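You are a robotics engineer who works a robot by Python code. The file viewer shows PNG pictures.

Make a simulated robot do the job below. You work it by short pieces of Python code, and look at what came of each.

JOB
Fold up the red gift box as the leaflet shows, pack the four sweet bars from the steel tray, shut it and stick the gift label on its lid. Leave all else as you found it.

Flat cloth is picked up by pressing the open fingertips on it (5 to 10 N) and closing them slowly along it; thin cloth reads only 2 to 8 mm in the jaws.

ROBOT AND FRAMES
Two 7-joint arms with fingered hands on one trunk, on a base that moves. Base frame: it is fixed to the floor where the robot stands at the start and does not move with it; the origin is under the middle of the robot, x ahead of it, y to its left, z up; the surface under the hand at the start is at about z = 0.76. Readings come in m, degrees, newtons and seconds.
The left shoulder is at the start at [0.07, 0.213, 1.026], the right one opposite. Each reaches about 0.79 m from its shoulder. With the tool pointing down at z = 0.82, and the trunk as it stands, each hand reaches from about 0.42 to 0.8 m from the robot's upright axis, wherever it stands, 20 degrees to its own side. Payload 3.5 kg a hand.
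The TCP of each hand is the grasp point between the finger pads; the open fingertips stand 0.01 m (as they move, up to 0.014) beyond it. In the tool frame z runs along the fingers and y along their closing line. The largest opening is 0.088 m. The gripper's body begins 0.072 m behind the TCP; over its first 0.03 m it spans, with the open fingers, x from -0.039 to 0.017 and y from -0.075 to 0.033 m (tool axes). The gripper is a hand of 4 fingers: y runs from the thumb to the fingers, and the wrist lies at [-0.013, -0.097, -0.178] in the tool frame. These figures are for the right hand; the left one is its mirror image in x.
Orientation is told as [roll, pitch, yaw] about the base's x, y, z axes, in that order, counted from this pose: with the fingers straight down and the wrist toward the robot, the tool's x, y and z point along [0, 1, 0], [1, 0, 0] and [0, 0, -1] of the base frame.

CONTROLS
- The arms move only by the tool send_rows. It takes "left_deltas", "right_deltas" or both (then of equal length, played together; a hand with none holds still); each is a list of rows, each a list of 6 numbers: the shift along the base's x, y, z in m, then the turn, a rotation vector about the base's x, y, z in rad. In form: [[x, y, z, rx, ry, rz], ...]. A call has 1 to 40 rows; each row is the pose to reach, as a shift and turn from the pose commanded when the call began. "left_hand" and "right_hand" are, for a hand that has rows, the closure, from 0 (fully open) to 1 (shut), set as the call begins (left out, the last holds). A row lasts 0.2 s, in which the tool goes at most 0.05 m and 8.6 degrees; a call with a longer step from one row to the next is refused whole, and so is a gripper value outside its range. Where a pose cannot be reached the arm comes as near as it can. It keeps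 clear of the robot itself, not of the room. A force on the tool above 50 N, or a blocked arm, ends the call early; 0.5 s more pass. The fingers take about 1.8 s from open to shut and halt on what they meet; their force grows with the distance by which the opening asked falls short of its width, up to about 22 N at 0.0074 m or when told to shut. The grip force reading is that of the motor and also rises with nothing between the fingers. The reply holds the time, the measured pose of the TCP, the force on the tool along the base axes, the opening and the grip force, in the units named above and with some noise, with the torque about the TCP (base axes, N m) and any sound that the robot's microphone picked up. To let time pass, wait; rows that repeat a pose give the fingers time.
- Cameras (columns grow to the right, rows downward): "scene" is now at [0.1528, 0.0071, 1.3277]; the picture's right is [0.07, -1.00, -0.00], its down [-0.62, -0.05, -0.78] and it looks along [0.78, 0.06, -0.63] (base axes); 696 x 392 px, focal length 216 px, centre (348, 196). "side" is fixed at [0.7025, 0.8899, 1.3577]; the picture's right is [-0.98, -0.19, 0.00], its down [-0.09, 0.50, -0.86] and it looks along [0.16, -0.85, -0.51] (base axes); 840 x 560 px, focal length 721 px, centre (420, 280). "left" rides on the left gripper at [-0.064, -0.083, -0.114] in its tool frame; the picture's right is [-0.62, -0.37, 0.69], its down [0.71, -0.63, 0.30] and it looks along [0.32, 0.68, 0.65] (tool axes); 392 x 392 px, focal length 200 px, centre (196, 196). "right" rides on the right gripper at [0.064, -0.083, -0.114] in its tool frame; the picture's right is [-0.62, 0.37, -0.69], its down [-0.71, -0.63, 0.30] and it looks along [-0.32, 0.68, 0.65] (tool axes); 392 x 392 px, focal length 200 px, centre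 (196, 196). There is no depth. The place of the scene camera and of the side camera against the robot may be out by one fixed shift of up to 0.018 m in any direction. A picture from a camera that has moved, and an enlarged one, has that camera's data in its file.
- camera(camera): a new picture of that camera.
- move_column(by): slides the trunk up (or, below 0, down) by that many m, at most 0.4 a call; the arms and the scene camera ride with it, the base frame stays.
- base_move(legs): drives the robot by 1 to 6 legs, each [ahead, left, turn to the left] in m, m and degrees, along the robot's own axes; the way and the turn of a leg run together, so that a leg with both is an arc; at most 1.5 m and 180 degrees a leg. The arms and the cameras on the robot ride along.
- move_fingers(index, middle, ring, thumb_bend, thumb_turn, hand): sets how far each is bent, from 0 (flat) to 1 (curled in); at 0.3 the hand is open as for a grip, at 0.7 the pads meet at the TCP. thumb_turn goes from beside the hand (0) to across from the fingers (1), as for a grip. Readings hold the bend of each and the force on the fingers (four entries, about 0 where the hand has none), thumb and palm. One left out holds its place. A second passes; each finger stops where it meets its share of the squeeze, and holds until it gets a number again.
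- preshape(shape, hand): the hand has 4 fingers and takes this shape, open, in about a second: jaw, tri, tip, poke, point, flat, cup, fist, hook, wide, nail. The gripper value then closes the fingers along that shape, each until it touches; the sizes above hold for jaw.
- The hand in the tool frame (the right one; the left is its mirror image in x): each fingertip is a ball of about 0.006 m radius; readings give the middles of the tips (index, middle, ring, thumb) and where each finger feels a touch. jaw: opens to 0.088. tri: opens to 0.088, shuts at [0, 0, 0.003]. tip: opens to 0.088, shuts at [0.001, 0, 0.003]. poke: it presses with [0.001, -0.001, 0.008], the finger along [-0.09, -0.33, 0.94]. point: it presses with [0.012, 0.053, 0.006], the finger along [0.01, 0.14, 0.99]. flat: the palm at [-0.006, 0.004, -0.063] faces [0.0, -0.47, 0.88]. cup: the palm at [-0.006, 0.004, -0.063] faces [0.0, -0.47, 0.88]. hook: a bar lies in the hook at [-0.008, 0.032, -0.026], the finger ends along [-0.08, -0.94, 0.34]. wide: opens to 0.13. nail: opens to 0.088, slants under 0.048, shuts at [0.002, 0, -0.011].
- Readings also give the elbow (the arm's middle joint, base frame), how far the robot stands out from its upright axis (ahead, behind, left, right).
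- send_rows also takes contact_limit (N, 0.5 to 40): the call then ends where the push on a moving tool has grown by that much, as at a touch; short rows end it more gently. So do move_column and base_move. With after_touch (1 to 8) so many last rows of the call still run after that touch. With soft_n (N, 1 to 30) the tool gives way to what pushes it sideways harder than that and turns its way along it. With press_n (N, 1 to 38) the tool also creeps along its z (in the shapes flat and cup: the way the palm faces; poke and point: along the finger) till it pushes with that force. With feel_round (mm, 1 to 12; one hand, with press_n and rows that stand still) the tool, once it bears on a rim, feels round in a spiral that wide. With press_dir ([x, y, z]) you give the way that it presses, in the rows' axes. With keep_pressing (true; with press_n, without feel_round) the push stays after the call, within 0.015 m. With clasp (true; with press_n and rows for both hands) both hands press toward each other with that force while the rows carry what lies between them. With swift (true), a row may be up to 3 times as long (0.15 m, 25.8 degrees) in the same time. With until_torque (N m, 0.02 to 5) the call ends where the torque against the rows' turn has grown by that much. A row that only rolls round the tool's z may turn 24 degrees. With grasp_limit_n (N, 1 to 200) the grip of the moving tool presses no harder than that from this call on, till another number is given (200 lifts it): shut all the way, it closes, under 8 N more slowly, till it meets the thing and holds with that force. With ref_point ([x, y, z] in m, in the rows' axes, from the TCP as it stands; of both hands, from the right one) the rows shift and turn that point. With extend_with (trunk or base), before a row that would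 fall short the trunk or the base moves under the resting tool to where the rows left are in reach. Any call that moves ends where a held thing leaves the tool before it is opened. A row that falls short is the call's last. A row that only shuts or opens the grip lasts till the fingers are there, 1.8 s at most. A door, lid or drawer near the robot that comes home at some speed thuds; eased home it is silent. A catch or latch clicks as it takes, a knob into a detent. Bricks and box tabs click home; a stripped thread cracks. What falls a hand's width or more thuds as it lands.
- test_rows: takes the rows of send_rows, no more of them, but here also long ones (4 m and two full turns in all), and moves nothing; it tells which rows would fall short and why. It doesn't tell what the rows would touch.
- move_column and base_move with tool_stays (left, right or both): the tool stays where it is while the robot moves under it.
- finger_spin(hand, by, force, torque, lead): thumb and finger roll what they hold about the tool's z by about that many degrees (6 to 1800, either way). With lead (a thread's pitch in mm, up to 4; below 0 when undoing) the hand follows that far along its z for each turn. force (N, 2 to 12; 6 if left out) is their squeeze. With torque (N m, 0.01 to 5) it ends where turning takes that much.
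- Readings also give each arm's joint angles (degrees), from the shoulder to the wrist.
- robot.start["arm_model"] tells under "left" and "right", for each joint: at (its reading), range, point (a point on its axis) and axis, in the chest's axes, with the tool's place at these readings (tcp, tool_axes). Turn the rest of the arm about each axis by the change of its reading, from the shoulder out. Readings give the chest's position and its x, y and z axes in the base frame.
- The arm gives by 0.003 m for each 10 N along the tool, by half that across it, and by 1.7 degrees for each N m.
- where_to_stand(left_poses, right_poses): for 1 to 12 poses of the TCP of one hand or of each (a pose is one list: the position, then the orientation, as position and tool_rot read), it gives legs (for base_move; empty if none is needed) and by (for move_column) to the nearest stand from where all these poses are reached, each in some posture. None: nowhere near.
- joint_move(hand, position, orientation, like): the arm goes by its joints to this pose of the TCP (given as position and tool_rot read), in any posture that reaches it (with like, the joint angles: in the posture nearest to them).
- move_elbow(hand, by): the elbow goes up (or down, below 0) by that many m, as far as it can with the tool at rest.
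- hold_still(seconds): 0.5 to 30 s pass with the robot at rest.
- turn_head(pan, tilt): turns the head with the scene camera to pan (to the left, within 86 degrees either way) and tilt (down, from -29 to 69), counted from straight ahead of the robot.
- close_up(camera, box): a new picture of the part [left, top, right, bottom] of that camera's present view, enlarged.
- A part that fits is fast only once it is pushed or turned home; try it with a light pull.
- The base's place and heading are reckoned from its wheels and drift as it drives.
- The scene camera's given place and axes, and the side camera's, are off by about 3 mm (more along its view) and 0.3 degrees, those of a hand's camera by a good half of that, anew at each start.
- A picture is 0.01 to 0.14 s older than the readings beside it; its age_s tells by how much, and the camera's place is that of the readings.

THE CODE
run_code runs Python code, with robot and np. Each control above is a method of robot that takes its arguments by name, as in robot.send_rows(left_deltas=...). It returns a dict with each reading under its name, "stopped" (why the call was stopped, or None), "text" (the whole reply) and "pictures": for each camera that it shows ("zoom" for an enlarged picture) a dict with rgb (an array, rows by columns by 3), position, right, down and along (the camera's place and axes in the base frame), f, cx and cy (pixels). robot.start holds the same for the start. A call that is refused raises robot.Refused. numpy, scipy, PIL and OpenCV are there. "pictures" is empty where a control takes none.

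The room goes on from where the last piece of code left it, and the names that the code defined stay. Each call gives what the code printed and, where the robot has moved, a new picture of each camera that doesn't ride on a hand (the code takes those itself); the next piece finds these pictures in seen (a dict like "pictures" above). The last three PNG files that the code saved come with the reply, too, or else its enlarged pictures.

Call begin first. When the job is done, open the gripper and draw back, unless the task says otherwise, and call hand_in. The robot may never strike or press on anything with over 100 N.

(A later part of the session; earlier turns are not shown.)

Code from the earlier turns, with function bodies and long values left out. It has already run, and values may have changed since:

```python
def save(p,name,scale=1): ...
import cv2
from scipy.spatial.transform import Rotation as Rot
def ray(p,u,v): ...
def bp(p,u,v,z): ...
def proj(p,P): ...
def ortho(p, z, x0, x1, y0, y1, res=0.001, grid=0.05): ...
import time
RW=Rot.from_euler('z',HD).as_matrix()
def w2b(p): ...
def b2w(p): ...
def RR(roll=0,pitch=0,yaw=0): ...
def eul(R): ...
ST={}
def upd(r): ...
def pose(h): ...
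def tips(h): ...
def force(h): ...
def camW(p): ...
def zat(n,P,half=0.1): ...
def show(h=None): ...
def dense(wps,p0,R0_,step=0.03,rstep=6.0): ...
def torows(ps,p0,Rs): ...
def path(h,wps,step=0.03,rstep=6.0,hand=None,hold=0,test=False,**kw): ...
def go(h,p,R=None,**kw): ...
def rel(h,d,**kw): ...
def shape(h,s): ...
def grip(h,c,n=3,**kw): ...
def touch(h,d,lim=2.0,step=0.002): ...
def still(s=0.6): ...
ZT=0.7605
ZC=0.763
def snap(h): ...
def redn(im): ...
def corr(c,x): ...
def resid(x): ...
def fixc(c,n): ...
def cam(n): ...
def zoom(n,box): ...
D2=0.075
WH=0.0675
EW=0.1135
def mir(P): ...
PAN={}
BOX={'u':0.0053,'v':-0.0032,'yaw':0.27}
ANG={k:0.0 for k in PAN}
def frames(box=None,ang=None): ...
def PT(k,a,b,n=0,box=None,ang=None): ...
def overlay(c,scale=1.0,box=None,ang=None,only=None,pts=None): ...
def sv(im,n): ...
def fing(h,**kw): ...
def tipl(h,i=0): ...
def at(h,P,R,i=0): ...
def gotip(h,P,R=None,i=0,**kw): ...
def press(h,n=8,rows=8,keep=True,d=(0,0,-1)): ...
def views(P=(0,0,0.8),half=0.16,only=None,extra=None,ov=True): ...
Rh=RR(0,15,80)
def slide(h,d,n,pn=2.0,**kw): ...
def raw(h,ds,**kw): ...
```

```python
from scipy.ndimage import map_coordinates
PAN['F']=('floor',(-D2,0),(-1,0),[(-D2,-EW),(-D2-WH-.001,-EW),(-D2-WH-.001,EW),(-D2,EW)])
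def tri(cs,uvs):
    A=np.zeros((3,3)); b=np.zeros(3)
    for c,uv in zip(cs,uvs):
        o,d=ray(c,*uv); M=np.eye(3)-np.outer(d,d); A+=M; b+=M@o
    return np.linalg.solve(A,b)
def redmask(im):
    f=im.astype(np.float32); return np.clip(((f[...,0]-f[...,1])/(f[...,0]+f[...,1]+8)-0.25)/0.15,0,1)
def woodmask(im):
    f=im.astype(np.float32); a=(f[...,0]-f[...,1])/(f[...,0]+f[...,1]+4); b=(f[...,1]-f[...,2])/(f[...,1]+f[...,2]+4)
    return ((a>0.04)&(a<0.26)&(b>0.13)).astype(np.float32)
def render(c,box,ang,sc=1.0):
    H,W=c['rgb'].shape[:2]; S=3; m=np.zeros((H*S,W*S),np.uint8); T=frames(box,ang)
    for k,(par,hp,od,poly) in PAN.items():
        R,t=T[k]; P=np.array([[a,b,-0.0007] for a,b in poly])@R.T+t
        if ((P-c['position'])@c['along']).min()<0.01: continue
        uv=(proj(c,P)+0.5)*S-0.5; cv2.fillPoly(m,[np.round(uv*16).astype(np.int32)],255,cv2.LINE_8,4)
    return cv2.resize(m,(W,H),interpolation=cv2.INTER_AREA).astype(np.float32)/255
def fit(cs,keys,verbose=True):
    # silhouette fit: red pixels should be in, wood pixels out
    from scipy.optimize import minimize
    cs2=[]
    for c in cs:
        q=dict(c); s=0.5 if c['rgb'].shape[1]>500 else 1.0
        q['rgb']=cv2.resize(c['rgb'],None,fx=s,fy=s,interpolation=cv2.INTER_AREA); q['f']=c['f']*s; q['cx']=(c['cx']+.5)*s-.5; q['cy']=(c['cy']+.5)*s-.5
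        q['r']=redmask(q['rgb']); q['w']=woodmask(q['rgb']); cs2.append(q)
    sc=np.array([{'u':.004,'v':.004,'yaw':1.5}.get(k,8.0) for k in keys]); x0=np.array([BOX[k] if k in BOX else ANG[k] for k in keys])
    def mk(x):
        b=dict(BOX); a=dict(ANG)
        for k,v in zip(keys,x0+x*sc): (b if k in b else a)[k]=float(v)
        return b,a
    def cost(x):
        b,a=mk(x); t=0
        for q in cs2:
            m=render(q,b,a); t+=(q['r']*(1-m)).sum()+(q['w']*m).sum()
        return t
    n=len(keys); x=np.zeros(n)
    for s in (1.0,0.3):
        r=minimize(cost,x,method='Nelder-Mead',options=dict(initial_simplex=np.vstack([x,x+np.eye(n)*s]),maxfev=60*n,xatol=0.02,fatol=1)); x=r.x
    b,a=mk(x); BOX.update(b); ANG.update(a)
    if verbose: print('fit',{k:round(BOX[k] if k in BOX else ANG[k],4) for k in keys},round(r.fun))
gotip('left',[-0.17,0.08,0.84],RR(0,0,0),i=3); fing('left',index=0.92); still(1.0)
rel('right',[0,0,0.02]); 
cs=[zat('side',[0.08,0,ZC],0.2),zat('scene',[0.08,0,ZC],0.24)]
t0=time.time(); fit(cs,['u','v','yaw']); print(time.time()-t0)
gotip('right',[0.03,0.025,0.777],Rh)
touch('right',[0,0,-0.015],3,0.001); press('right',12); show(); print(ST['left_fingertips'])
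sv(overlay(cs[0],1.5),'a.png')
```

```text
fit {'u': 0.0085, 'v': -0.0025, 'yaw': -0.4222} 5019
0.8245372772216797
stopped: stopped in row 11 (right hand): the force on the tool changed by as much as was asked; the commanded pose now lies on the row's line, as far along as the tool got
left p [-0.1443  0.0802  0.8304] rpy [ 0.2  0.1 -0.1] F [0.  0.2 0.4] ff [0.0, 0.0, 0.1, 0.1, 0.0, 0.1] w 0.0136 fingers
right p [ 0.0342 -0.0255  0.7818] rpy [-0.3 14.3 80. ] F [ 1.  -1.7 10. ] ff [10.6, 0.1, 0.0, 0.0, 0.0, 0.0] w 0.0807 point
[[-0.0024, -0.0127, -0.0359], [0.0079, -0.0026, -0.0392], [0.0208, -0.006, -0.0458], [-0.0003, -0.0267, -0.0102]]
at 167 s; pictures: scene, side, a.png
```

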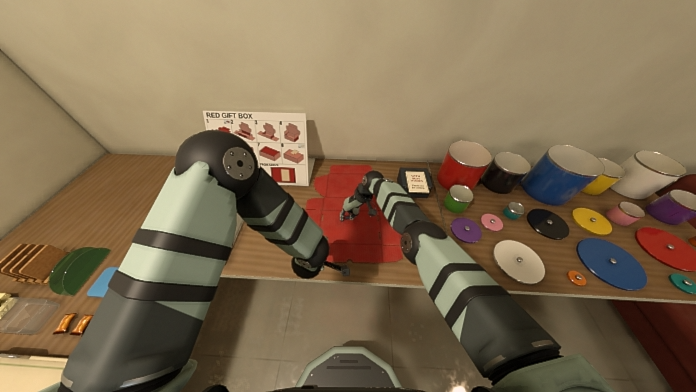

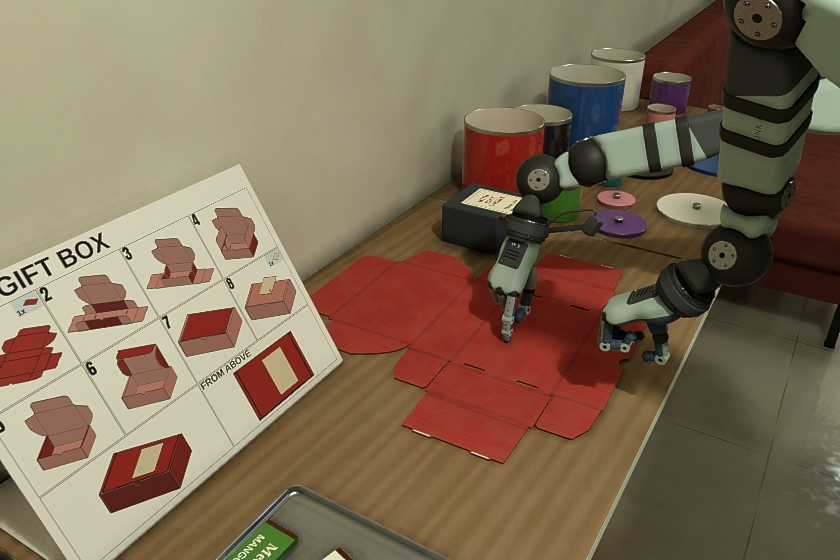

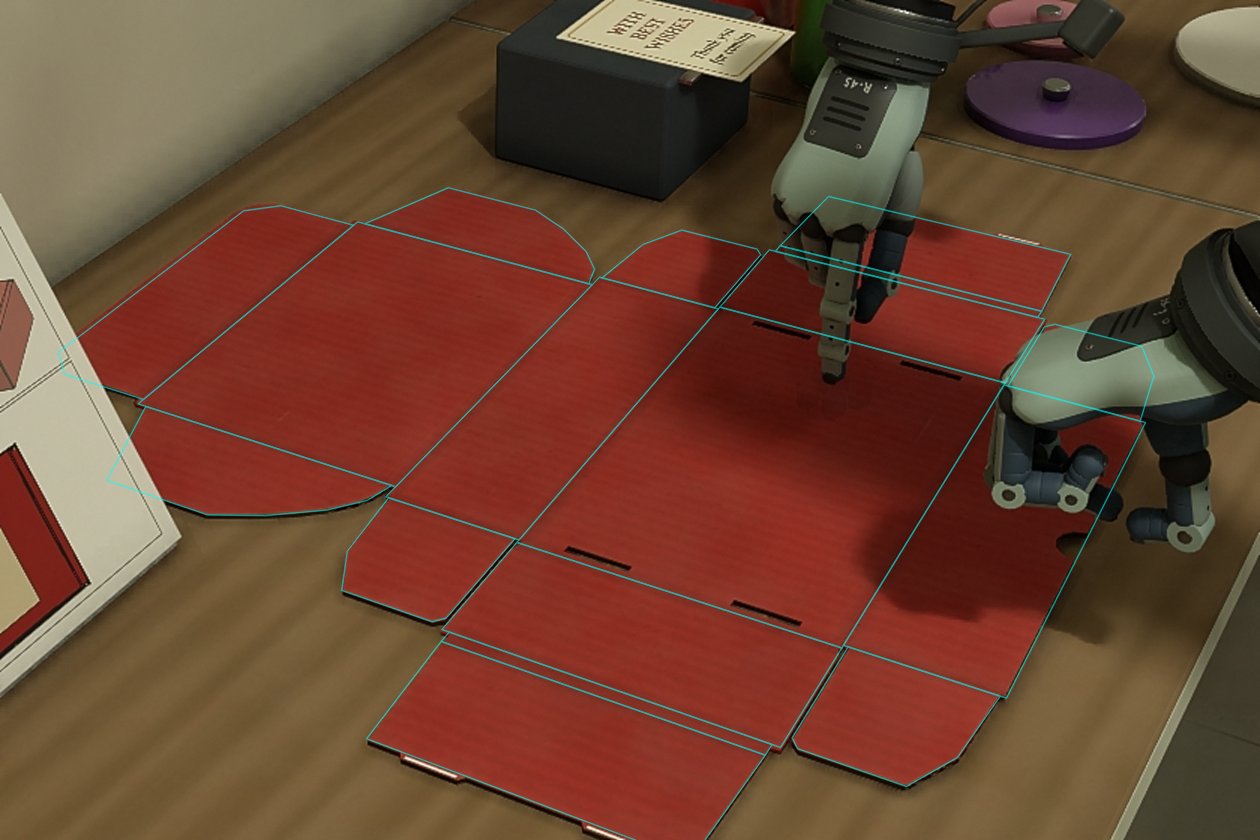

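```python
print(tips('right')[0])
gotip('left',[-0.146,0.025,0.80],RR(0,0,0),i=3); gotip('left',[-0.146,0.025,0.775],RR(0,0,0),i=3)
touch('left',[0,0,-0.015],2.5,0.001); still(); print(tips('left')[3],force('left'),ST['left_finger forces'])
raw('left',[[0.001*i,0,-0.0005] for i in range(1,16)],contact_limit=5); still(); print(tips('left')[3],force('left'),ST['left_finger forces'],ST['stopped'])
sv(overlay(zat('side',tips('left')[3],0.04),1,only=['F']),'a.png')
pd=[float(x) for x in RW@np.array([1.,0,0])]
raw('left',[[0,0,0]]*4+[[0,0,0.001*i] for i in range(1,13)]+[[0,0,0.012]]*2,press_n=5,press_dir=pd,keep_pressing=True)
print(tips('left')[3],force('left').round(1),ST['left_finger forces'],force('right').round(1),ST['stopped'])
sv(overlay(zat('side',tips('left')[3],0.04),1,only=['F']),'b.png')
sv(overlay(zat('left',tips('left')[3],0.04),2,only=[]),'c.png')
```

```text
[0.0321 0.0259 0.7689]
stopped: stopped in row 12 (left hand): the force on the tool changed by as much as was asked; the commanded pose now lies on the row's line, as far along as the tool got
[-0.1436  0.0247  0.7683] [-0.4073 -1.7012  1.2   ] [0.0, 0.0, 0.0, 0.1, 0.9, 0.0]
[-0.1402  0.0249  0.7649] [-0.9537 -0.3007  1.1   ] [0.0, 0.0, 0.0, 0.0, 2.2, 0.0] None
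[-0.1338  0.0253  0.7768] [ 0.1 -0.3 -0.1] [0.1, 0.1, 0.1, 0.1, 0.1, 0.1] [-0.1 -0.1 11.2] None
at 179 s; pictures: scene, side, a.png, b.png, c.png
```

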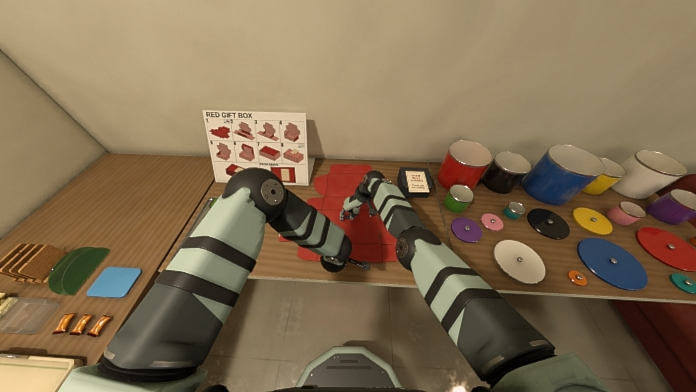

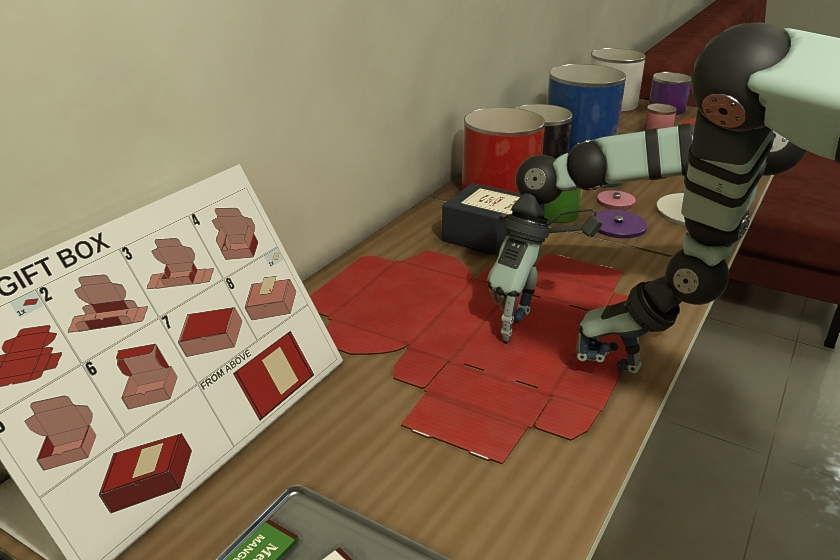

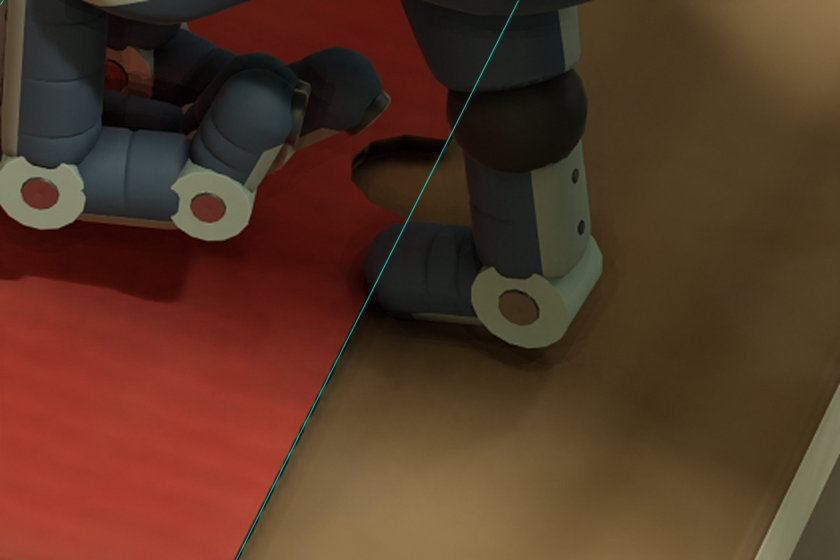

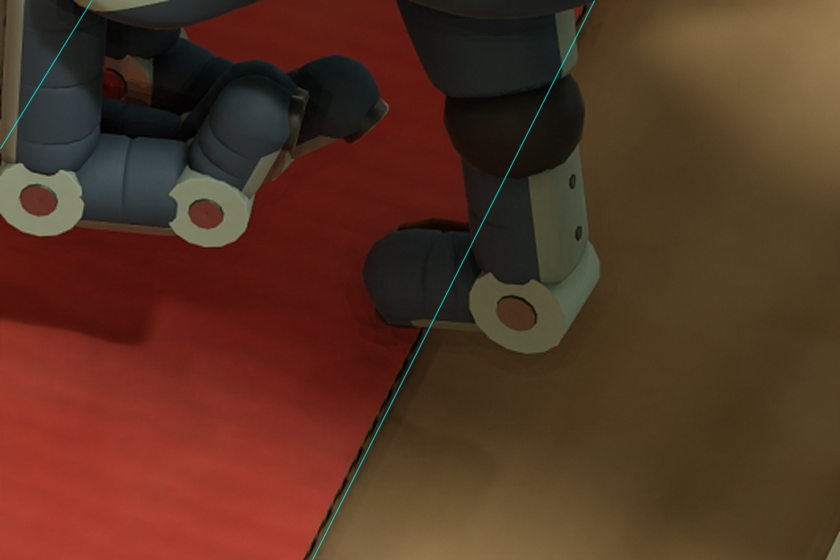

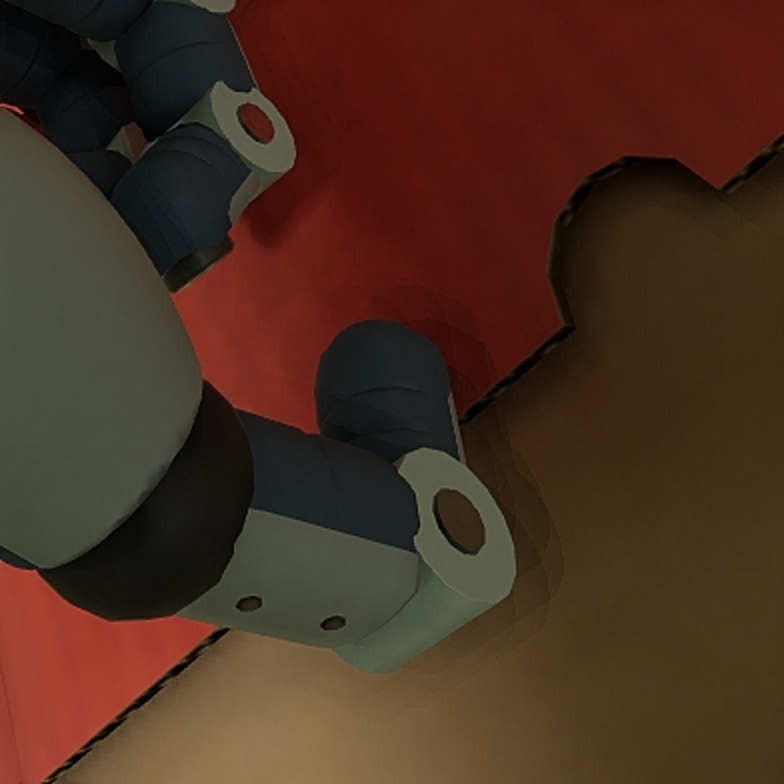

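```python
rel('left',[-0.02,0.04,0.08]); go('left',[-0.15,0.2,0.92],RR(0,0,0))
c=zat('scene',[-0.1,0,ZC],0.2); sv(ortho(c,ZT,-0.3,0.1,-0.35,0.35,0.0007,0.02),'c.png')
t0=tips('right')[0]
slide('right',[-0.05,0,0],10,5.0,keep_pressing=True); print(tips('right')[0]-t0,force('right'))
BOX['u']-=0.05
cs=[zat('side',[0.05,0,ZC],0.2),zat('scene',[0.05,0,ZC],0.24)]; fit(cs,['u','v','yaw'])
sv(overlay(cs[0],1.2),'a.png')
```

```text
[-0.052  -0.0023  0.    ] [0.226 0.281 0.   ]
fit {'u': 0.0074, 'v': -0.0009, 'yaw': -0.3873} 5191
at 186 s; pictures: scene, side, c.png, a.png
```

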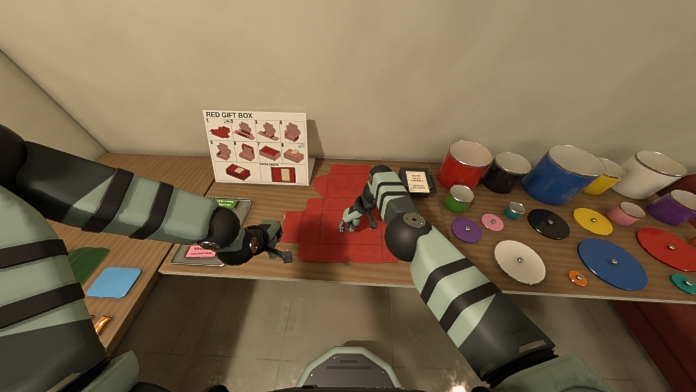

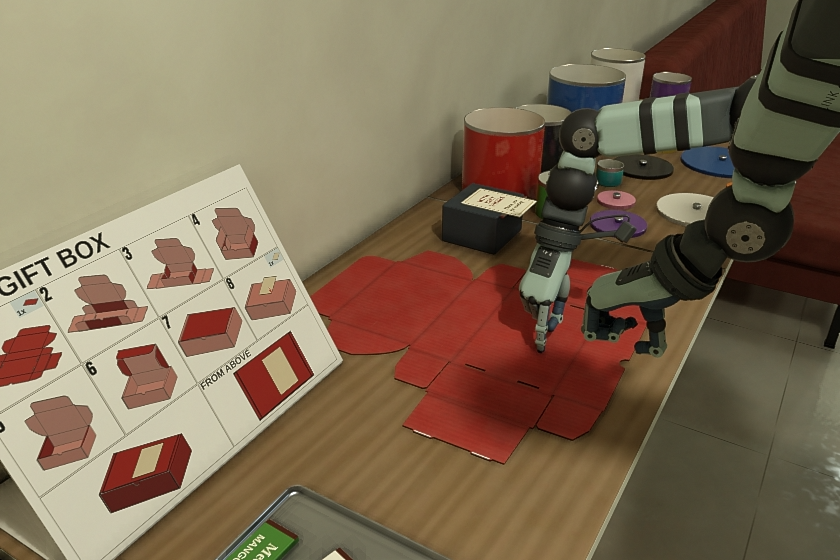

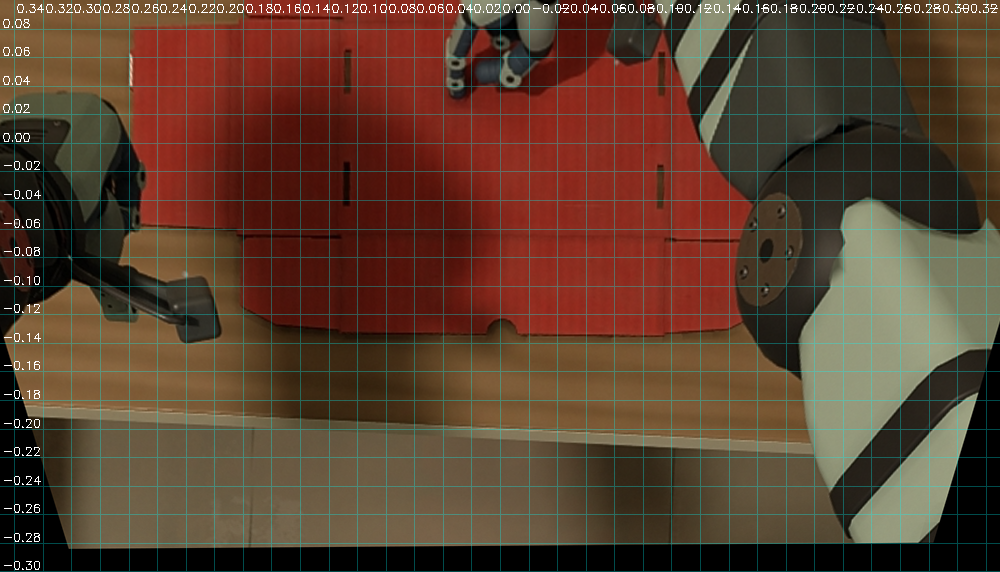

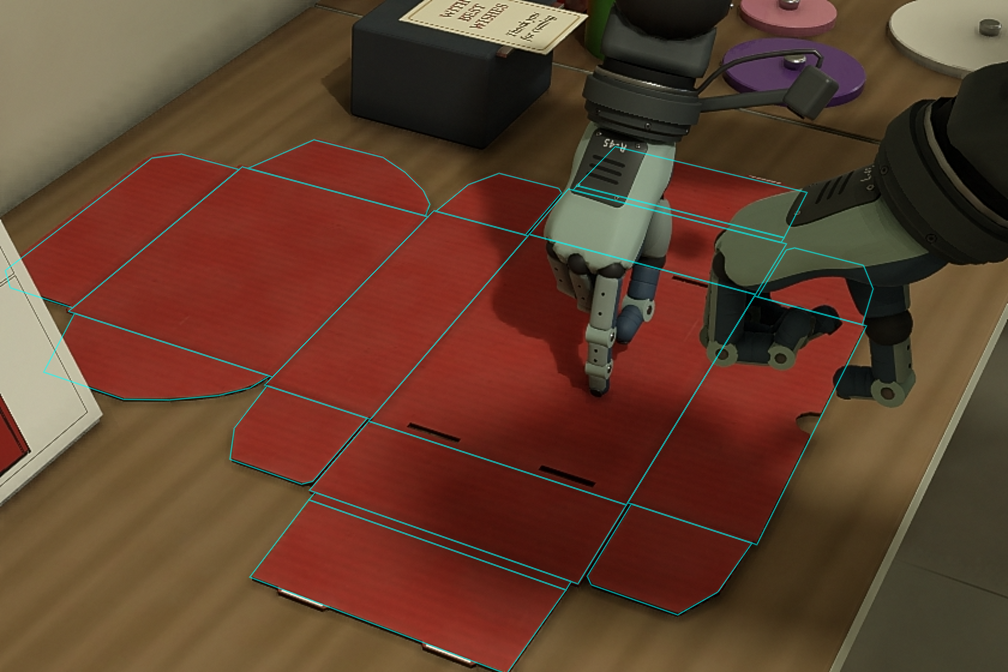

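```python
print(ST['text'])
still(); show('right'); print(tips('right')[0])
rel('right',[0,0,0.02])
Rh0=RR(0,0,70)
gotip('right',[0.04,0.0,0.78],Rh0); touch('right',[0,0,-0.02],3,0.001); press('right',6); print(tips('right')[0],force('right'),ST['right_finger forces'])
for k in range(3):
    slide('right',[-0.01,0,0],4,6.0,keep_pressing=True); print(tips('right')[0],force('right').round(1),ST['right_finger forces'])
cs=[zat('side',[0.05,0,ZC],0.2),zat('scene',[0.05,0,ZC],0.24)]; fit(cs,['u','v','yaw'])
sv(overlay(cs[0],1.2),'a.png')
```

```text
time_s: 186.1
left_position: [0.6166, 0.2419, 0.9199]
left_tool_rot: [-0.1, -0.2, -17.3]
left_ft_force: [-0.7, -0.1, -0.2]
left_wrist_torque: [0.02, -0.01, 0.0]
left_gripper_width: 0.0138
left_grasp_force: 0.0
left_shape: fingers
left_bend: [0.92, 0.93, 0.95, 0.39, 1.0]
left_finger forces: [0.0, 0.0, 0.0, 0.1, 0.1, 0.0]
left_fingertips: [[-0.0024, -0.0127, -0.0359], [0.0079, -0.0026, -0.0392], [0.0208, -0.006, -0.0458], [-0.0002, -0.0266, -0.0105]]
left_joint angles: [136.2, 27.9, 23.8, 137.6, 33.9, 33.8, -3.4]
left_elbow: [0.5144, 0.421, 1.3467]
right_position: [0.6777, -0.0094, 0.7829]
right_tool_rot: [0.7, 15.2, 63.0]
right_ft_force: [0.3, 0.2, 0.0]
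right_still pressing with: 5
right_wrist_torque: [0.01, -0.01, 0.01]
right_gripper_width: 0.0809
right_grasp_force: 0.0
right_shape: point
right_bend: [0.31, 1.0, 1.0, 0.99, 0.87]
right_finger forces: [0.2, 0.0, 0.0, 0.0, 0.0, 0.1]
right_fingertips: [[0.0116, 0.0506, -0.0002], [-0.0079, -0.006, -0.0491], [-0.0213, -0.0083, -0.0518], [0.0151, 0.026, -0.0227]]
right_touch: [[0.0097, 0.0563, 0.005], -, -, -]
right_joint angles: [75.8, -14.3, 93.8, -0.1, 68.1, -13.4, -156.8]
right_elbow: [0.4433, -0.03, 1.1065]
right hand out of reach, approached as far as the arm can: row 10 (row 10: joint 4 at its end (1 is at the shoulder); short by 0.002 m and 0.0 degrees)
right joints allow a turn about the tool's z of: [0.0, 0.0]
trunk travel left (down, up): [-0.737, 0.103]
robot x, y, heading: [0.1478, 0.1822, -17.5]
stands out: [0.614, 0.265, 0.413, 0.276]
chest position: [0.1543, 0.1809, 1.1739]
chest axes: [[0.9542, -0.2991, -0.0035], [0.2991, 0.9542, -0.0009], [0.0036, -0.0002, 1.0]]
head pan, tilt: [0.1, 50.0]
right p [-0.0157 -0.0257  0.7825] rpy [ 0.7 15.1 80.2] F [-0.   0.4  2.4] ff [2.1, 0.0, 0.0, 0.0, 0.1, 0.0] w 0.0809 point
[-0.0185  0.0232  0.7686]
stopped: stopped in row 15 (right hand): the force on the tool changed by as much as was asked; the commanded pose now lies on the row's line, as far along as the tool got
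[ 0.0412 -0.0028  0.768 ] [-0.2062 -1.0087  6.1   ] [6.7, 0.1, 0.0, 0.0, 0.0, 0.0]
[ 0.0349 -0.0033  0.7669] [ 3.1 -0.6  5.5] [5.4, 0.0, 0.1, 0.1, 0.1, 0.1]
[ 0.0228 -0.0031  0.766 ] [2.2 0.3 6. ] [6.0, 0.0, 0.0, 0.0, 0.1, 0.1]
[ 0.0146 -0.0024  0.767 ] [2.  0.4 6.5] [5.8, 0.0, 0.0, 0.0, 0.0, 0.1]
fit {'u': -0.0013, 'v': -0.0015, 'yaw': -0.5513} 4263
at 198 s; pictures: scene, side, a.png
```

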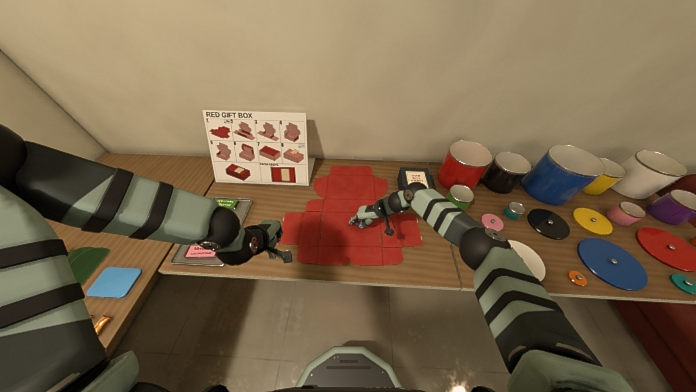

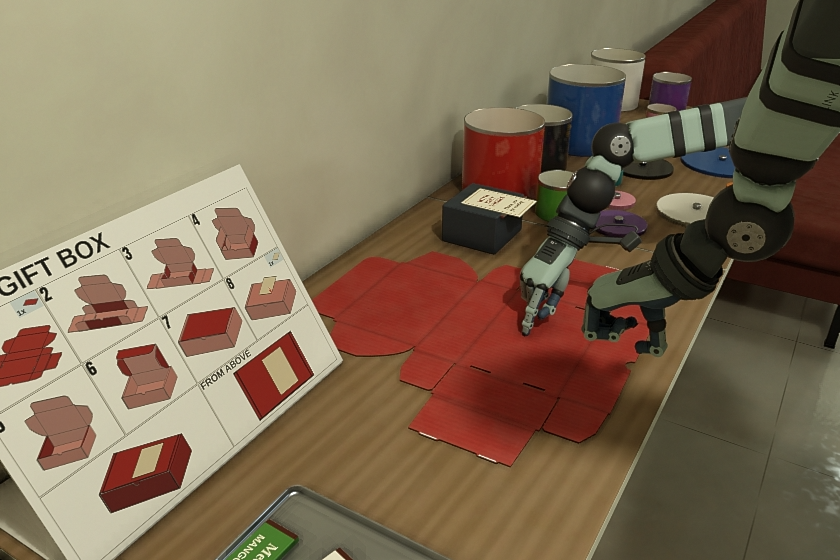

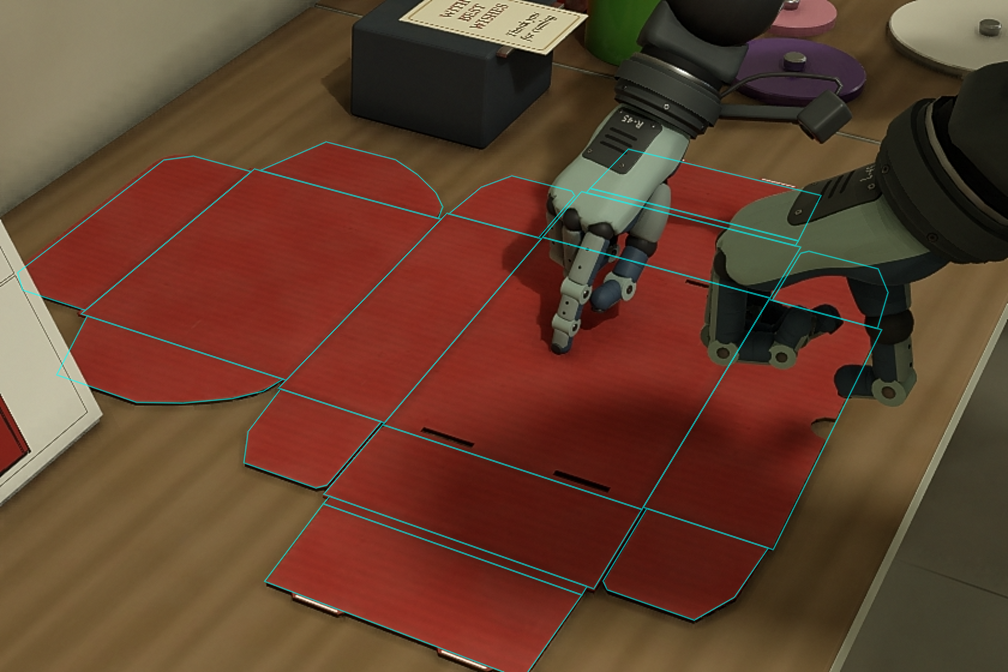

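```python
AM=robot.start['arm_model']
def chest():
    C=np.array(ST['chest axes']).T; return b2w(ST['chest position']),RW.T@C
def fk(h,q,ch=None):
    m=AM[h]; R=np.eye(3); t=np.zeros(3); pts=[]; axs=[]
    for i in range(7):
        p=np.array(m['point'][i]); a=np.array(m['axis'][i]); a=a/np.linalg.norm(a)
        pts.append(R@p+t); axs.append(R@a)
        Ri=Rot.from_rotvec(a*np.radians(q[i]-m['at'][i])).as_matrix(); t=t+R@(p-Ri@p); R=R@Ri
    cp,C=ch or chest()
    return cp+C@(R@np.array(m['tcp'])+t), C@R@np.array(m['tool_axes']).T, cp+np.array(pts)@C.T, np.array(axs)@C.T
def ik(h,p,R,q0=None,ch=None,it=60,center=0.3):
    rg=np.array(AM[h]['range']); q=np.array(q0 if q0 is not None else ST[h+'_joint angles'],float); mid=rg.mean(1); hw=(rg[:,1]-rg[:,0])/2
    for k in range(it):
        P,Q,pts,axs=fk(h,q,ch); e=np.r_[p-P,0.2*Rot.from_matrix(R@Q.T).as_rotvec()]
        J=np.vstack([np.cross(axs,P-pts).T,0.2*axs.T]); Ji=J.T@np.linalg.inv(J@J.T+1e-4*np.eye(6))
        g=-((q-mid)/hw)**5*center*(k<it-10)
        dq=Ji@e+(np.eye(7)-np.linalg.pinv(J)@J)@g; dq*=min(1,0.3/max(1e-9,np.abs(dq).max()))
        q=np.clip(q+np.degrees(dq),rg[:,0],rg[:,1])
    P,Q,pts,axs=fk(h,q,ch)
    return q,np.linalg.norm(p-P),np.degrees(np.linalg.norm(Rot.from_matrix(R@Q.T).as_rotvec())),np.min(np.minimum(q-rg[:,0],rg[:,1]-q))
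for h in('left','right'):
    P,Q,pts,_=fk(h,ST[h+'_joint angles']); print(P-pose(h)[0],eul(Q)-eul(pose(h)[1]),ST[h+'_joint angles']); print(pts)
print([l for l in ST['text'].split('\n') if 'touch' in l])
for yaw in(30,50,70,90):
  for pit in(-25,0,20):
    for u in(-0.1,0.0):
        q,e1,e2,m=ik('right',*at('right',[u,-0.03,0.77],RR(0,pit,yaw)),q0=[130,20,0,100,0,0,-30]); print(yaw,pit,u,q.round(),round(e1,3),round(m))
```

```text
[-0.0024 -0.0008  0.001 ] [-0.0244 -0.1357 -0.0374] [136.2, 27.9, 23.8, 137.6, 33.9, 33.7, -3.5]
[[-0.5064  0.1451  1.1742]
 [-0.5065  0.2126  1.1742]
 [-0.4524  0.2542  1.2306]
 [-0.3032  0.3408  1.3478]
 [-0.2562  0.2124  1.171 ]
 [-0.2516  0.2099  1.099 ]
 [-0.2182  0.2099  1.0552]]
[-0.003  -0.0003  0.0018] [-0.1293 -0.0984  0.0104] [65.7, 17.4, 102.6, 48.3, 50.7, -6.9, -136.9]
[[-0.5059 -0.1456  1.1744]
 [-0.5058 -0.2131  1.1745]
 [-0.4288 -0.2394  1.1397]
 [-0.2388 -0.2739  1.0607]
 [-0.04   -0.188   1.0057]
 [-0.0206 -0.1537  0.9452]
 [-0.0087 -0.1221  0.9018]]
['right_touch: [[0.0133, 0.0551, 0.0036], -, -, -]']
30 -25 -0.1 [  74.   26.   28.  105.  -55.   46. -104.] 0.0 29
30 -25 0.0 [ 83.  17.  24.  88. -35.  39. -72.] 0.0 40
30 0 -0.1 [ 98.  19.  35. 112.  11.  39. -47.] 0.0 32
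30 0 0.0 [ 96.  15.  36.  90.  11.  20. -49.] 0.0 38
30 20 -0.1 [102.  13.  44. 101.  36.  10. -35.] 0.0 36
30 20 0.0 [ 97.   6.  42.  73.  33.  -8. -45.] 0.0 29
50 -25 -0.1 [ 81.  28.  22.  98. -47.  19. -97.] 0.0 37
50 -25 0.0 [ 82.  20.  23.  74. -40.   9. -77.] 0.0 43
50 0 -0.1 [102.  19.  25. 106.  -6.  19. -69.] 0.0 38
50 0 0.0 [ 97.  14.  27.  81.  -4.   0. -64.] 0.0 37
50 20 -0.1 [103.  13.  39.  97.  27.   2. -58.] 0.0 36
50 20 0.0 [ 98.   5.  36.  67.  24. -19. -63.] 0.0 28
70 -25 -0.1 [ 83.  27.  21.  82. -44.  -8. -94.] 0.0 40
70 -25 0.0 [ 72.  19.  32.  47. -42. -27. -78.] 0.0 42
70 0 -0.1 [102.  16.  19.  95. -15.  -2. -81.] 0.0 39
70 0 0.0 [ 93.  11.  21.  64. -16. -22. -73.] 0.0 34
70 20 -0.1 [104.  11.  34.  91.  20. -10. -77.] 0.0 34
70 20 0.0 [ 96.   0.  27.  58.  13. -32. -76.] 0.0 23
90 -25 -0.1 [ 76.  23.  28.  58. -44. -39. -91.] 0.0 40
90 -25 0.0 [  60.    4.   66.    2.   -0.  -77. -118.] 0.018 0
90 0 -0.1 [ 99.  11.  15.  80. -22. -23. -90.] 0.0 34
90 0 0.0 [ 81.   6.  24.  34. -21. -51. -83.] 0.0 29
90 20 -0.1 [104.   6.  29.  83.  13. -22. -93.] 0.0 29
90 20 0.0 [ 91.  -5.  14.  42.  -5. -47. -81.] 0.0 18
at 198 s; pictures: none, as the robot has not moved
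```

```python
_show=show
def show(h=None):
    _show(h)
    for l in ST['text'].split('\n'):
        if 'reach' in l or '_touch' in l: print('  ',l)
    print('   q',ST['left_joint angles'],ST['right_joint angles'])
def refit(keys=('u','v','yaw'),P=None,half=0.22,hands=()):
    P=P if P is not None else [BOX['u']+0.05,BOX['v'],ZC+0.02]
    cs=[zat('side',P,half*0.85),zat('scene',P,half)]+[cam(h) for h in hands]; fit(cs,list(keys)); return cs
rel('right',[0,0,0.025])
Rh1=RR(0,-18,40)
gotip('right',[0.03,0.0,0.785],Rh1); touch('right',[0,0,-0.025],3,0.001); press('right',4); show('right'); t0=tips('right')[0]; u0=BOX['u']
for k in range(3):
    slide('right',[-0.01,0,0],4,4.0,keep_pressing=True); print(tips('right')[0],force('right').round(1),ST['right_finger forces'])
BOX['u']-=0.02
cs=refit(); print(tips('right')[0]-t0,BOX['u']-u0)
sv(overlay(cs[0],1.2),'a.png')
```

```text
stopped: stopped in row 25 (right hand): the force on the tool changed by as much as was asked; the commanded pose now lies on the row's line, as far along as the tool got
right p [ 0.0025 -0.0407  0.7494] rpy [  0.  -18.8  40.3] F [-0.1 -0.   3.3] ff [3.8, 0.1, 0.0, 0.1, 0.0, 0.1] w 0.0 point
   right_touch: [[0.0124, 0.0523, 0.0039], -, -, -]
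   q [136.0, 27.9, 23.8, 137.4, 33.9, 33.7, -3.6] [43.1, 28.9, 112.0, 76.8, 15.4, 16.0, -124.6]
[0.0231 0.     0.7666] [ 1.9 -0.1  3.5] [3.5, 0.0, 0.0, 0.0, 0.0, 0.0]
[0.0144 0.0007 0.7671] [ 2.2 -0.4  3.8] [3.7, 0.0, 0.0, 0.1, 0.0, 0.1]
[0.005  0.0006 0.7655] [1.8 0.3 4.9] [4.1, 0.1, 0.0, 0.0, 0.1, 0.0]
fit {'u': -0.0083, 'v': -0.0018, 'yaw': -0.3962} 3975
[-0.0281  0.0014 -0.0016] -0.007023998499497388
at 212 s; pictures: scene, side, a.png
```

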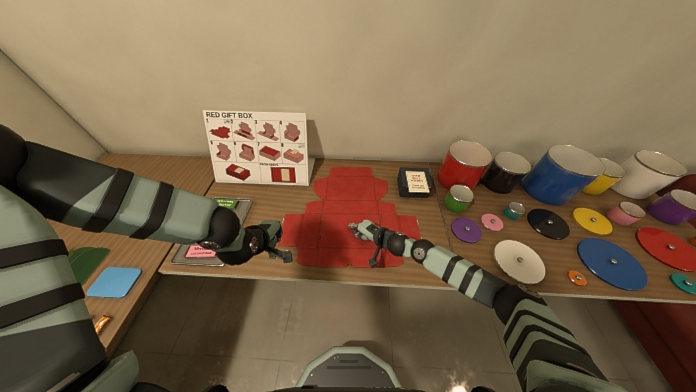

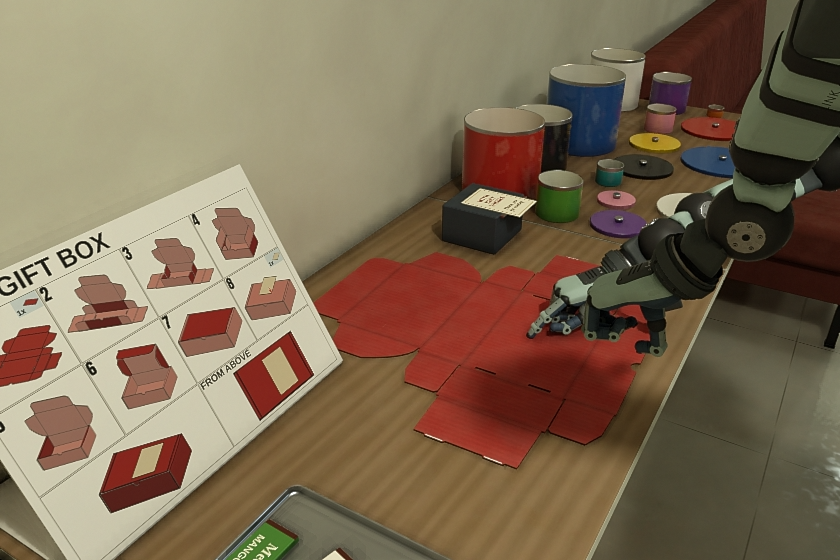

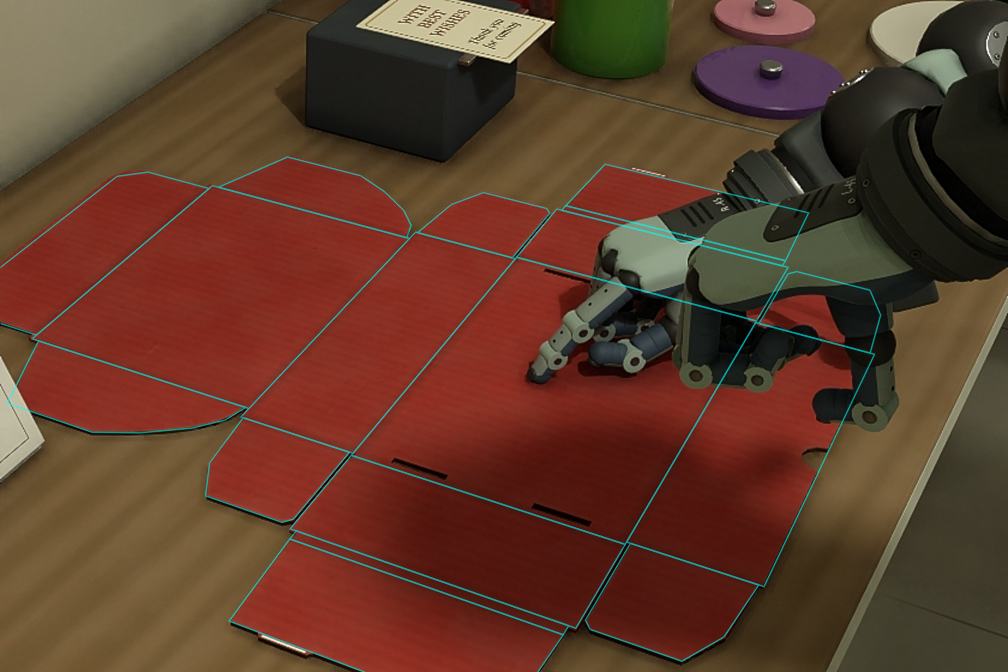

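```python
def path2(wl,wr,step=0.03,rstep=6.0,hold=0,**kw):
    # wl, wr equal-length waypoint lists
    pl,Rl=pose('left'); pr,Rr=pose('right'); L=[];Rg=[]; a=(pl,Rl); b=(pr,Rr)
    for (p,R),(q,Q) in zip(wl,wr):
        R=a[1] if R is None else R; Q=b[1] if Q is None else Q; p=np.asarray(p,float); q=np.asarray(q,float)
        n=max(len(dense([(p,R)],*a,step,rstep)),len(dense([(q,Q)],*b,step,rstep)))
        for (s,e,O) in((a,(p,R),L),(b,(q,Q),Rg)):
            rv=Rot.from_matrix(e[1]@s[1].T).as_rotvec()
            for i in range(1,n+1): O.append((s[0]+(e[0]-s[0])*i/n,Rot.from_rotvec(rv*i/n).as_matrix()@s[1]))
        a=(p,R); b=(q,Q)
    L+=[L[-1]]*hold; Rg+=[Rg[-1]]*hold
    while L:
        cl,L=L[:40],L[40:]; cr,Rg=Rg[:40],Rg[40:]
        r=upd(robot.send_rows(left_deltas=torows(cl,pl,Rl),right_deltas=torows(cr,pr,Rr),**kw))
        if r['stopped']: print('stopped:',r['stopped']); break
        pl,Rl=cl[-1]; pr,Rr=cr[-1]
    return r
def rel2(dl,dr,**kw): return path2([(pose('left')[0]+dl,None)],[(pose('right')[0]+dr,None)],**kw)
rel('right',[0,0,0.06]); shape('left','point'); still(1.0)
Pl=PT('floor',0.084,0.215); Pr=PT('floor',0.084,-0.215)
path2([at('left',[Pl[0],Pl[1],0.84],RR(0,5,-10)),at('left',[Pl[0],Pl[1],0.779],RR(0,5,-10))],[at('right',[Pr[0],Pr[1],0.84],RR(0,5,10)),at('right',[Pr[0],Pr[1],0.779],RR(0,5,10))])
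for h in('left','right'):
    touch(h,[0,0,-0.02],2.5,0.001); print(tips(h)[0])
show()
upd(robot.send_rows(left_deltas=[[*map(float,RW@[-0.004*i,0,0]),0,0,0] for i in range(1,11)],right_deltas=[[*map(float,RW@[-0.004*i,0,0]),0,0,0] for i in range(1,11)],press_n=1.5,press_dir=[0,0,-1]))
show(); print(tips('left')[0],tips('right')[0]); BOX['u']-=0.03
cs=refit(); sv(overlay(cs[0],1.2),'a.png'); sv(overlay(cs[1],1.5),'b.png')
```

```text
stopped: stopped in row 18 (left hand): the force on the tool changed by as much as was asked; the commanded pose now lies on the row's line, as far along as the tool got
[0.0775 0.2119 0.7638]
stopped: stopped in row 18 (right hand): the force on the tool changed by as much as was asked; the commanded pose now lies on the row's line, as far along as the tool got
[ 0.0768 -0.2177  0.7648]
left p [0.0259 0.2321 0.7689] rpy [  0.    4.7 -10. ] F [-0.1 -0.4  0.4] ff [1.1, 0.0, 0.0, 0.0, 0.0, 0.0] w 0.0 point
right p [ 0.0261 -0.2384  0.7693] rpy [ 0.3  5.3 10. ] F [-0.7  0.4  0.7] ff [0.8, 0.1, 0.0, 0.0, 0.1, 0.0] w 0.0804 point
STOPPED stopped in row 18 (right hand): the force on the tool changed by as much as was asked; the commanded pose now lies on the row's line, as far along as the tool got
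   left_touch: [[-0.0113, 0.053, 0.005], -, -, -]
   right_touch: [[0.0106, 0.0546, 0.0033], -, -, -]
   q [98.8, 21.4, 22.9, 74.5, 8.2, 4.0, -36.0] [55.4, 38.1, 117.8, 68.3, 47.6, 28.2, -94.7]
left p [-0.0124  0.2321  0.7689] rpy [ 0.   4.5 -9.9] F [ 0.3 -0.4  2.7] ff [3.2, 0.1, 0.0, 0.1, 0.0, 0.0] w 0.0808 point
right p [-0.0149 -0.2384  0.7689] rpy [ 0.3  4.9 10. ] F [ 0.8 -0.1  2.6] ff [2.5, 0.0, 0.1, 0.0, 0.0, 0.1] w 0.0804 point
   left_touch: [[-0.0122, 0.0546, 0.0047], -, -, -]
   right_touch: [[0.0103, 0.0558, 0.0039], -, -, -]
   q [102.5, 24.6, 21.1, 86.5, 7.4, 12.1, -36.4] [51.4, 44.9, 117.3, 82.0, 47.7, 31.5, -88.4]
[0.0356 0.2122 0.7645] [ 0.0358 -0.2177  0.7648]
fit {'u': -0.0383, 'v': -0.0031, 'yaw': 0.2243} 7551
at 229 s; pictures: scene, side, a.png, b.png
```

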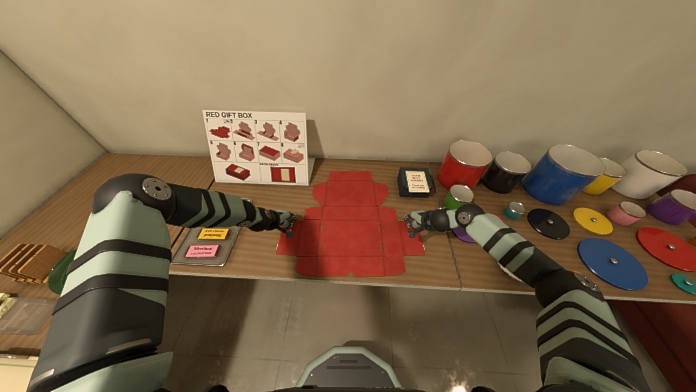

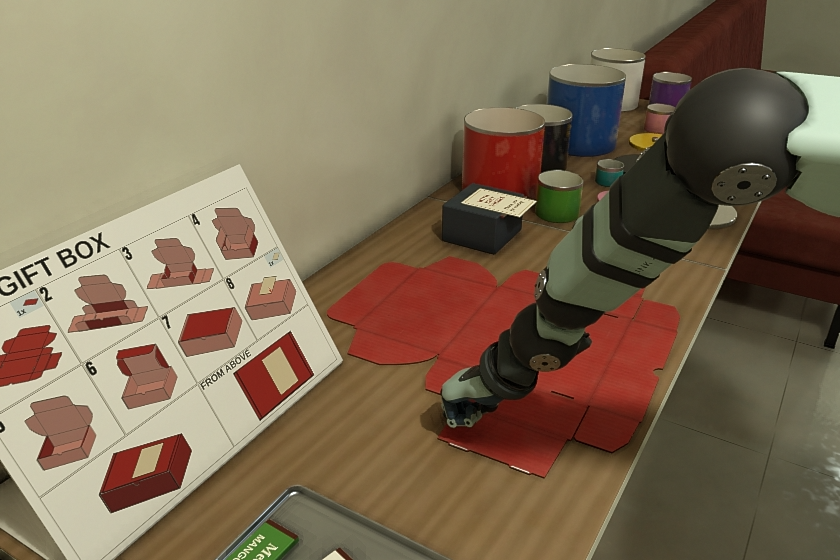

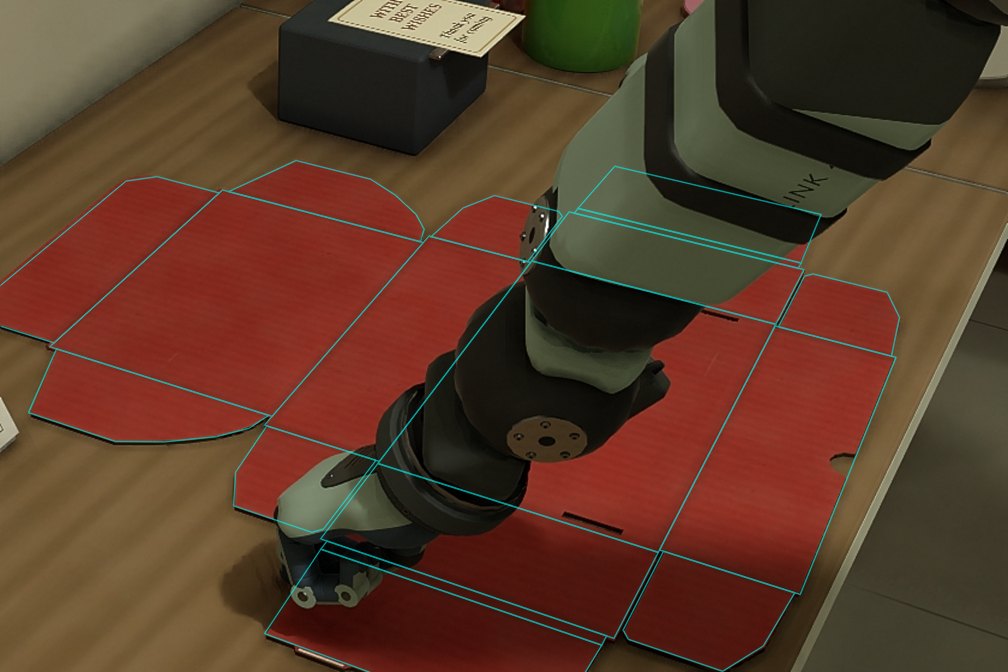

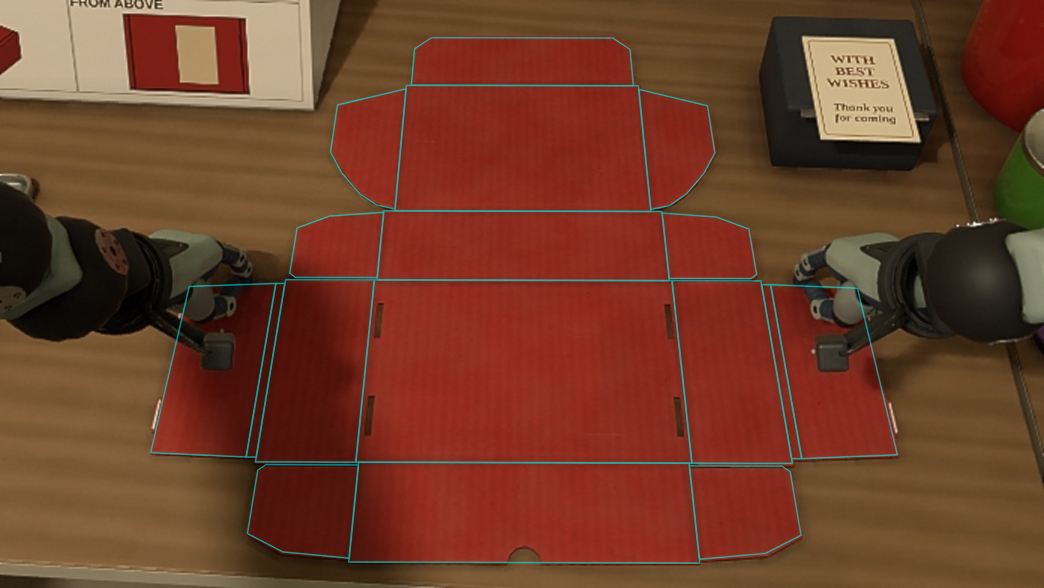

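```python
def push2(dl,dr,n=15,pn=1.5):
    return upd(robot.send_rows(left_deltas=[[*map(float,RW@np.array(dl)*i/n),0,0,0] for i in range(1,n+1)],right_deltas=[[*map(float,RW@np.array(dr)*i/n),0,0,0] for i in range(1,n+1)],press_n=pn,press_dir=[0,0,-1]))
push2([-0.062,0,0],[-0.062,0,0]); show()
rel2([0.005,0,0.08],[0.005,0,0.08]); BOX['u']-=0.06
cs=refit(); sv(overlay(cs[1],1.5),'b.png')
shape('left','nail'); grip('left',0.55,8); fing('left',index=0.0,middle=0.0,ring=0.0); still(2.0); print(ST['left_fingertips'],ST['left_bend'])
for pit in(0,-10,-20):
  for yaw in(0,-15):
    for P in([-0.26,0.06,0.745],[-0.17,0.06,0.82]):
        q,e1,e2,m=ik('left',*at('left',P,RR(0,pit,yaw),3)); print(pit,yaw,P,q.round(),round(e1,3),round(m))
```

```text
left p [-0.0756  0.2325  0.7693] rpy [ 0.   4.5 -9.9] F [ 0.3 -0.3  1.7] ff [1.8, 0.0, 0.1, 0.1, 0.0, 0.0] w 0.0003 point
right p [-0.0757 -0.2386  0.7691] rpy [0.3 5.  9.9] F [0.4 0.4 2.4] ff [2.4, 0.0, 0.0, 0.0, 0.1, 0.0] w 0.0002 point
   left_touch: [[-0.0112, 0.0528, 0.0033], -, -, -]
   right_touch: [[0.0124, 0.0536, 0.0042], -, -, -]
   q [106.5, 28.7, 17.7, 102.1, 5.7, 23.0, -38.0] [46.6, 54.0, 115.5, 99.1, 46.6, 35.9, -80.7]
fit {'u': -0.0998, 'v': -0.0029, 'yaw': 0.0158} 6149
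[[-0.0105, 0.0803, -0.0203], [0.0092, 0.0619, -0.0063], [0.0256, 0.055, -0.0099], [-0.0009, -0.0265, -0.0114]] [0.0, 0.22, 0.27, 0.39, 1.0]
0 0 [-0.26, 0.06, 0.745] [ 85.  -8.  39. 116.  71.  55.  44.] 0.0 13
0 0 [-0.17, 0.06, 0.82] [102.   4.  46. 115.  57.  42.  18.] 0.0 27
0 -15 [-0.26, 0.06, 0.745] [ 79.  16.  49. 119.  44.  66. -16.] 0.0 25
0 -15 [-0.17, 0.06, 0.82] [ 99.  16.  48. 117.  42.  45. -14.] 0.0 27
-10 0 [-0.26, 0.06, 0.745] [ 58.  26.  65. 119.  33.  91. -35.] 0.0 24
-10 0 [-0.17, 0.06, 0.82] [101.  -5.  41. 117.  67.  52.  37.] 0.0 17
-10 -15 [-0.26, 0.06, 0.745] [ 82.  11.  34. 121.  14.  80. -29.] 0.0 23
-10 -15 [-0.17, 0.06, 0.82] [ 95.  18.  47. 121.  36.  61. -20.] 0.0 23
-20 0 [-0.26, 0.06, 0.745] [ 66.  16.  47. 118.  22. 101. -27.] 0.0 14
-20 0 [-0.17, 0.06, 0.82] [ 65.  30.  75. 121.  33.  89. -44.] 0.0 23
-20 -15 [-0.26, 0.06, 0.745] [ 82.  -1.  25. 120.  14.  92. -16.] 0.0 22
-20 -15 [-0.17, 0.06, 0.82] [ 97.  14.  32. 123.   4.  75. -37.] 0.0 21
at 241 s; pictures: scene, side, b.png
```

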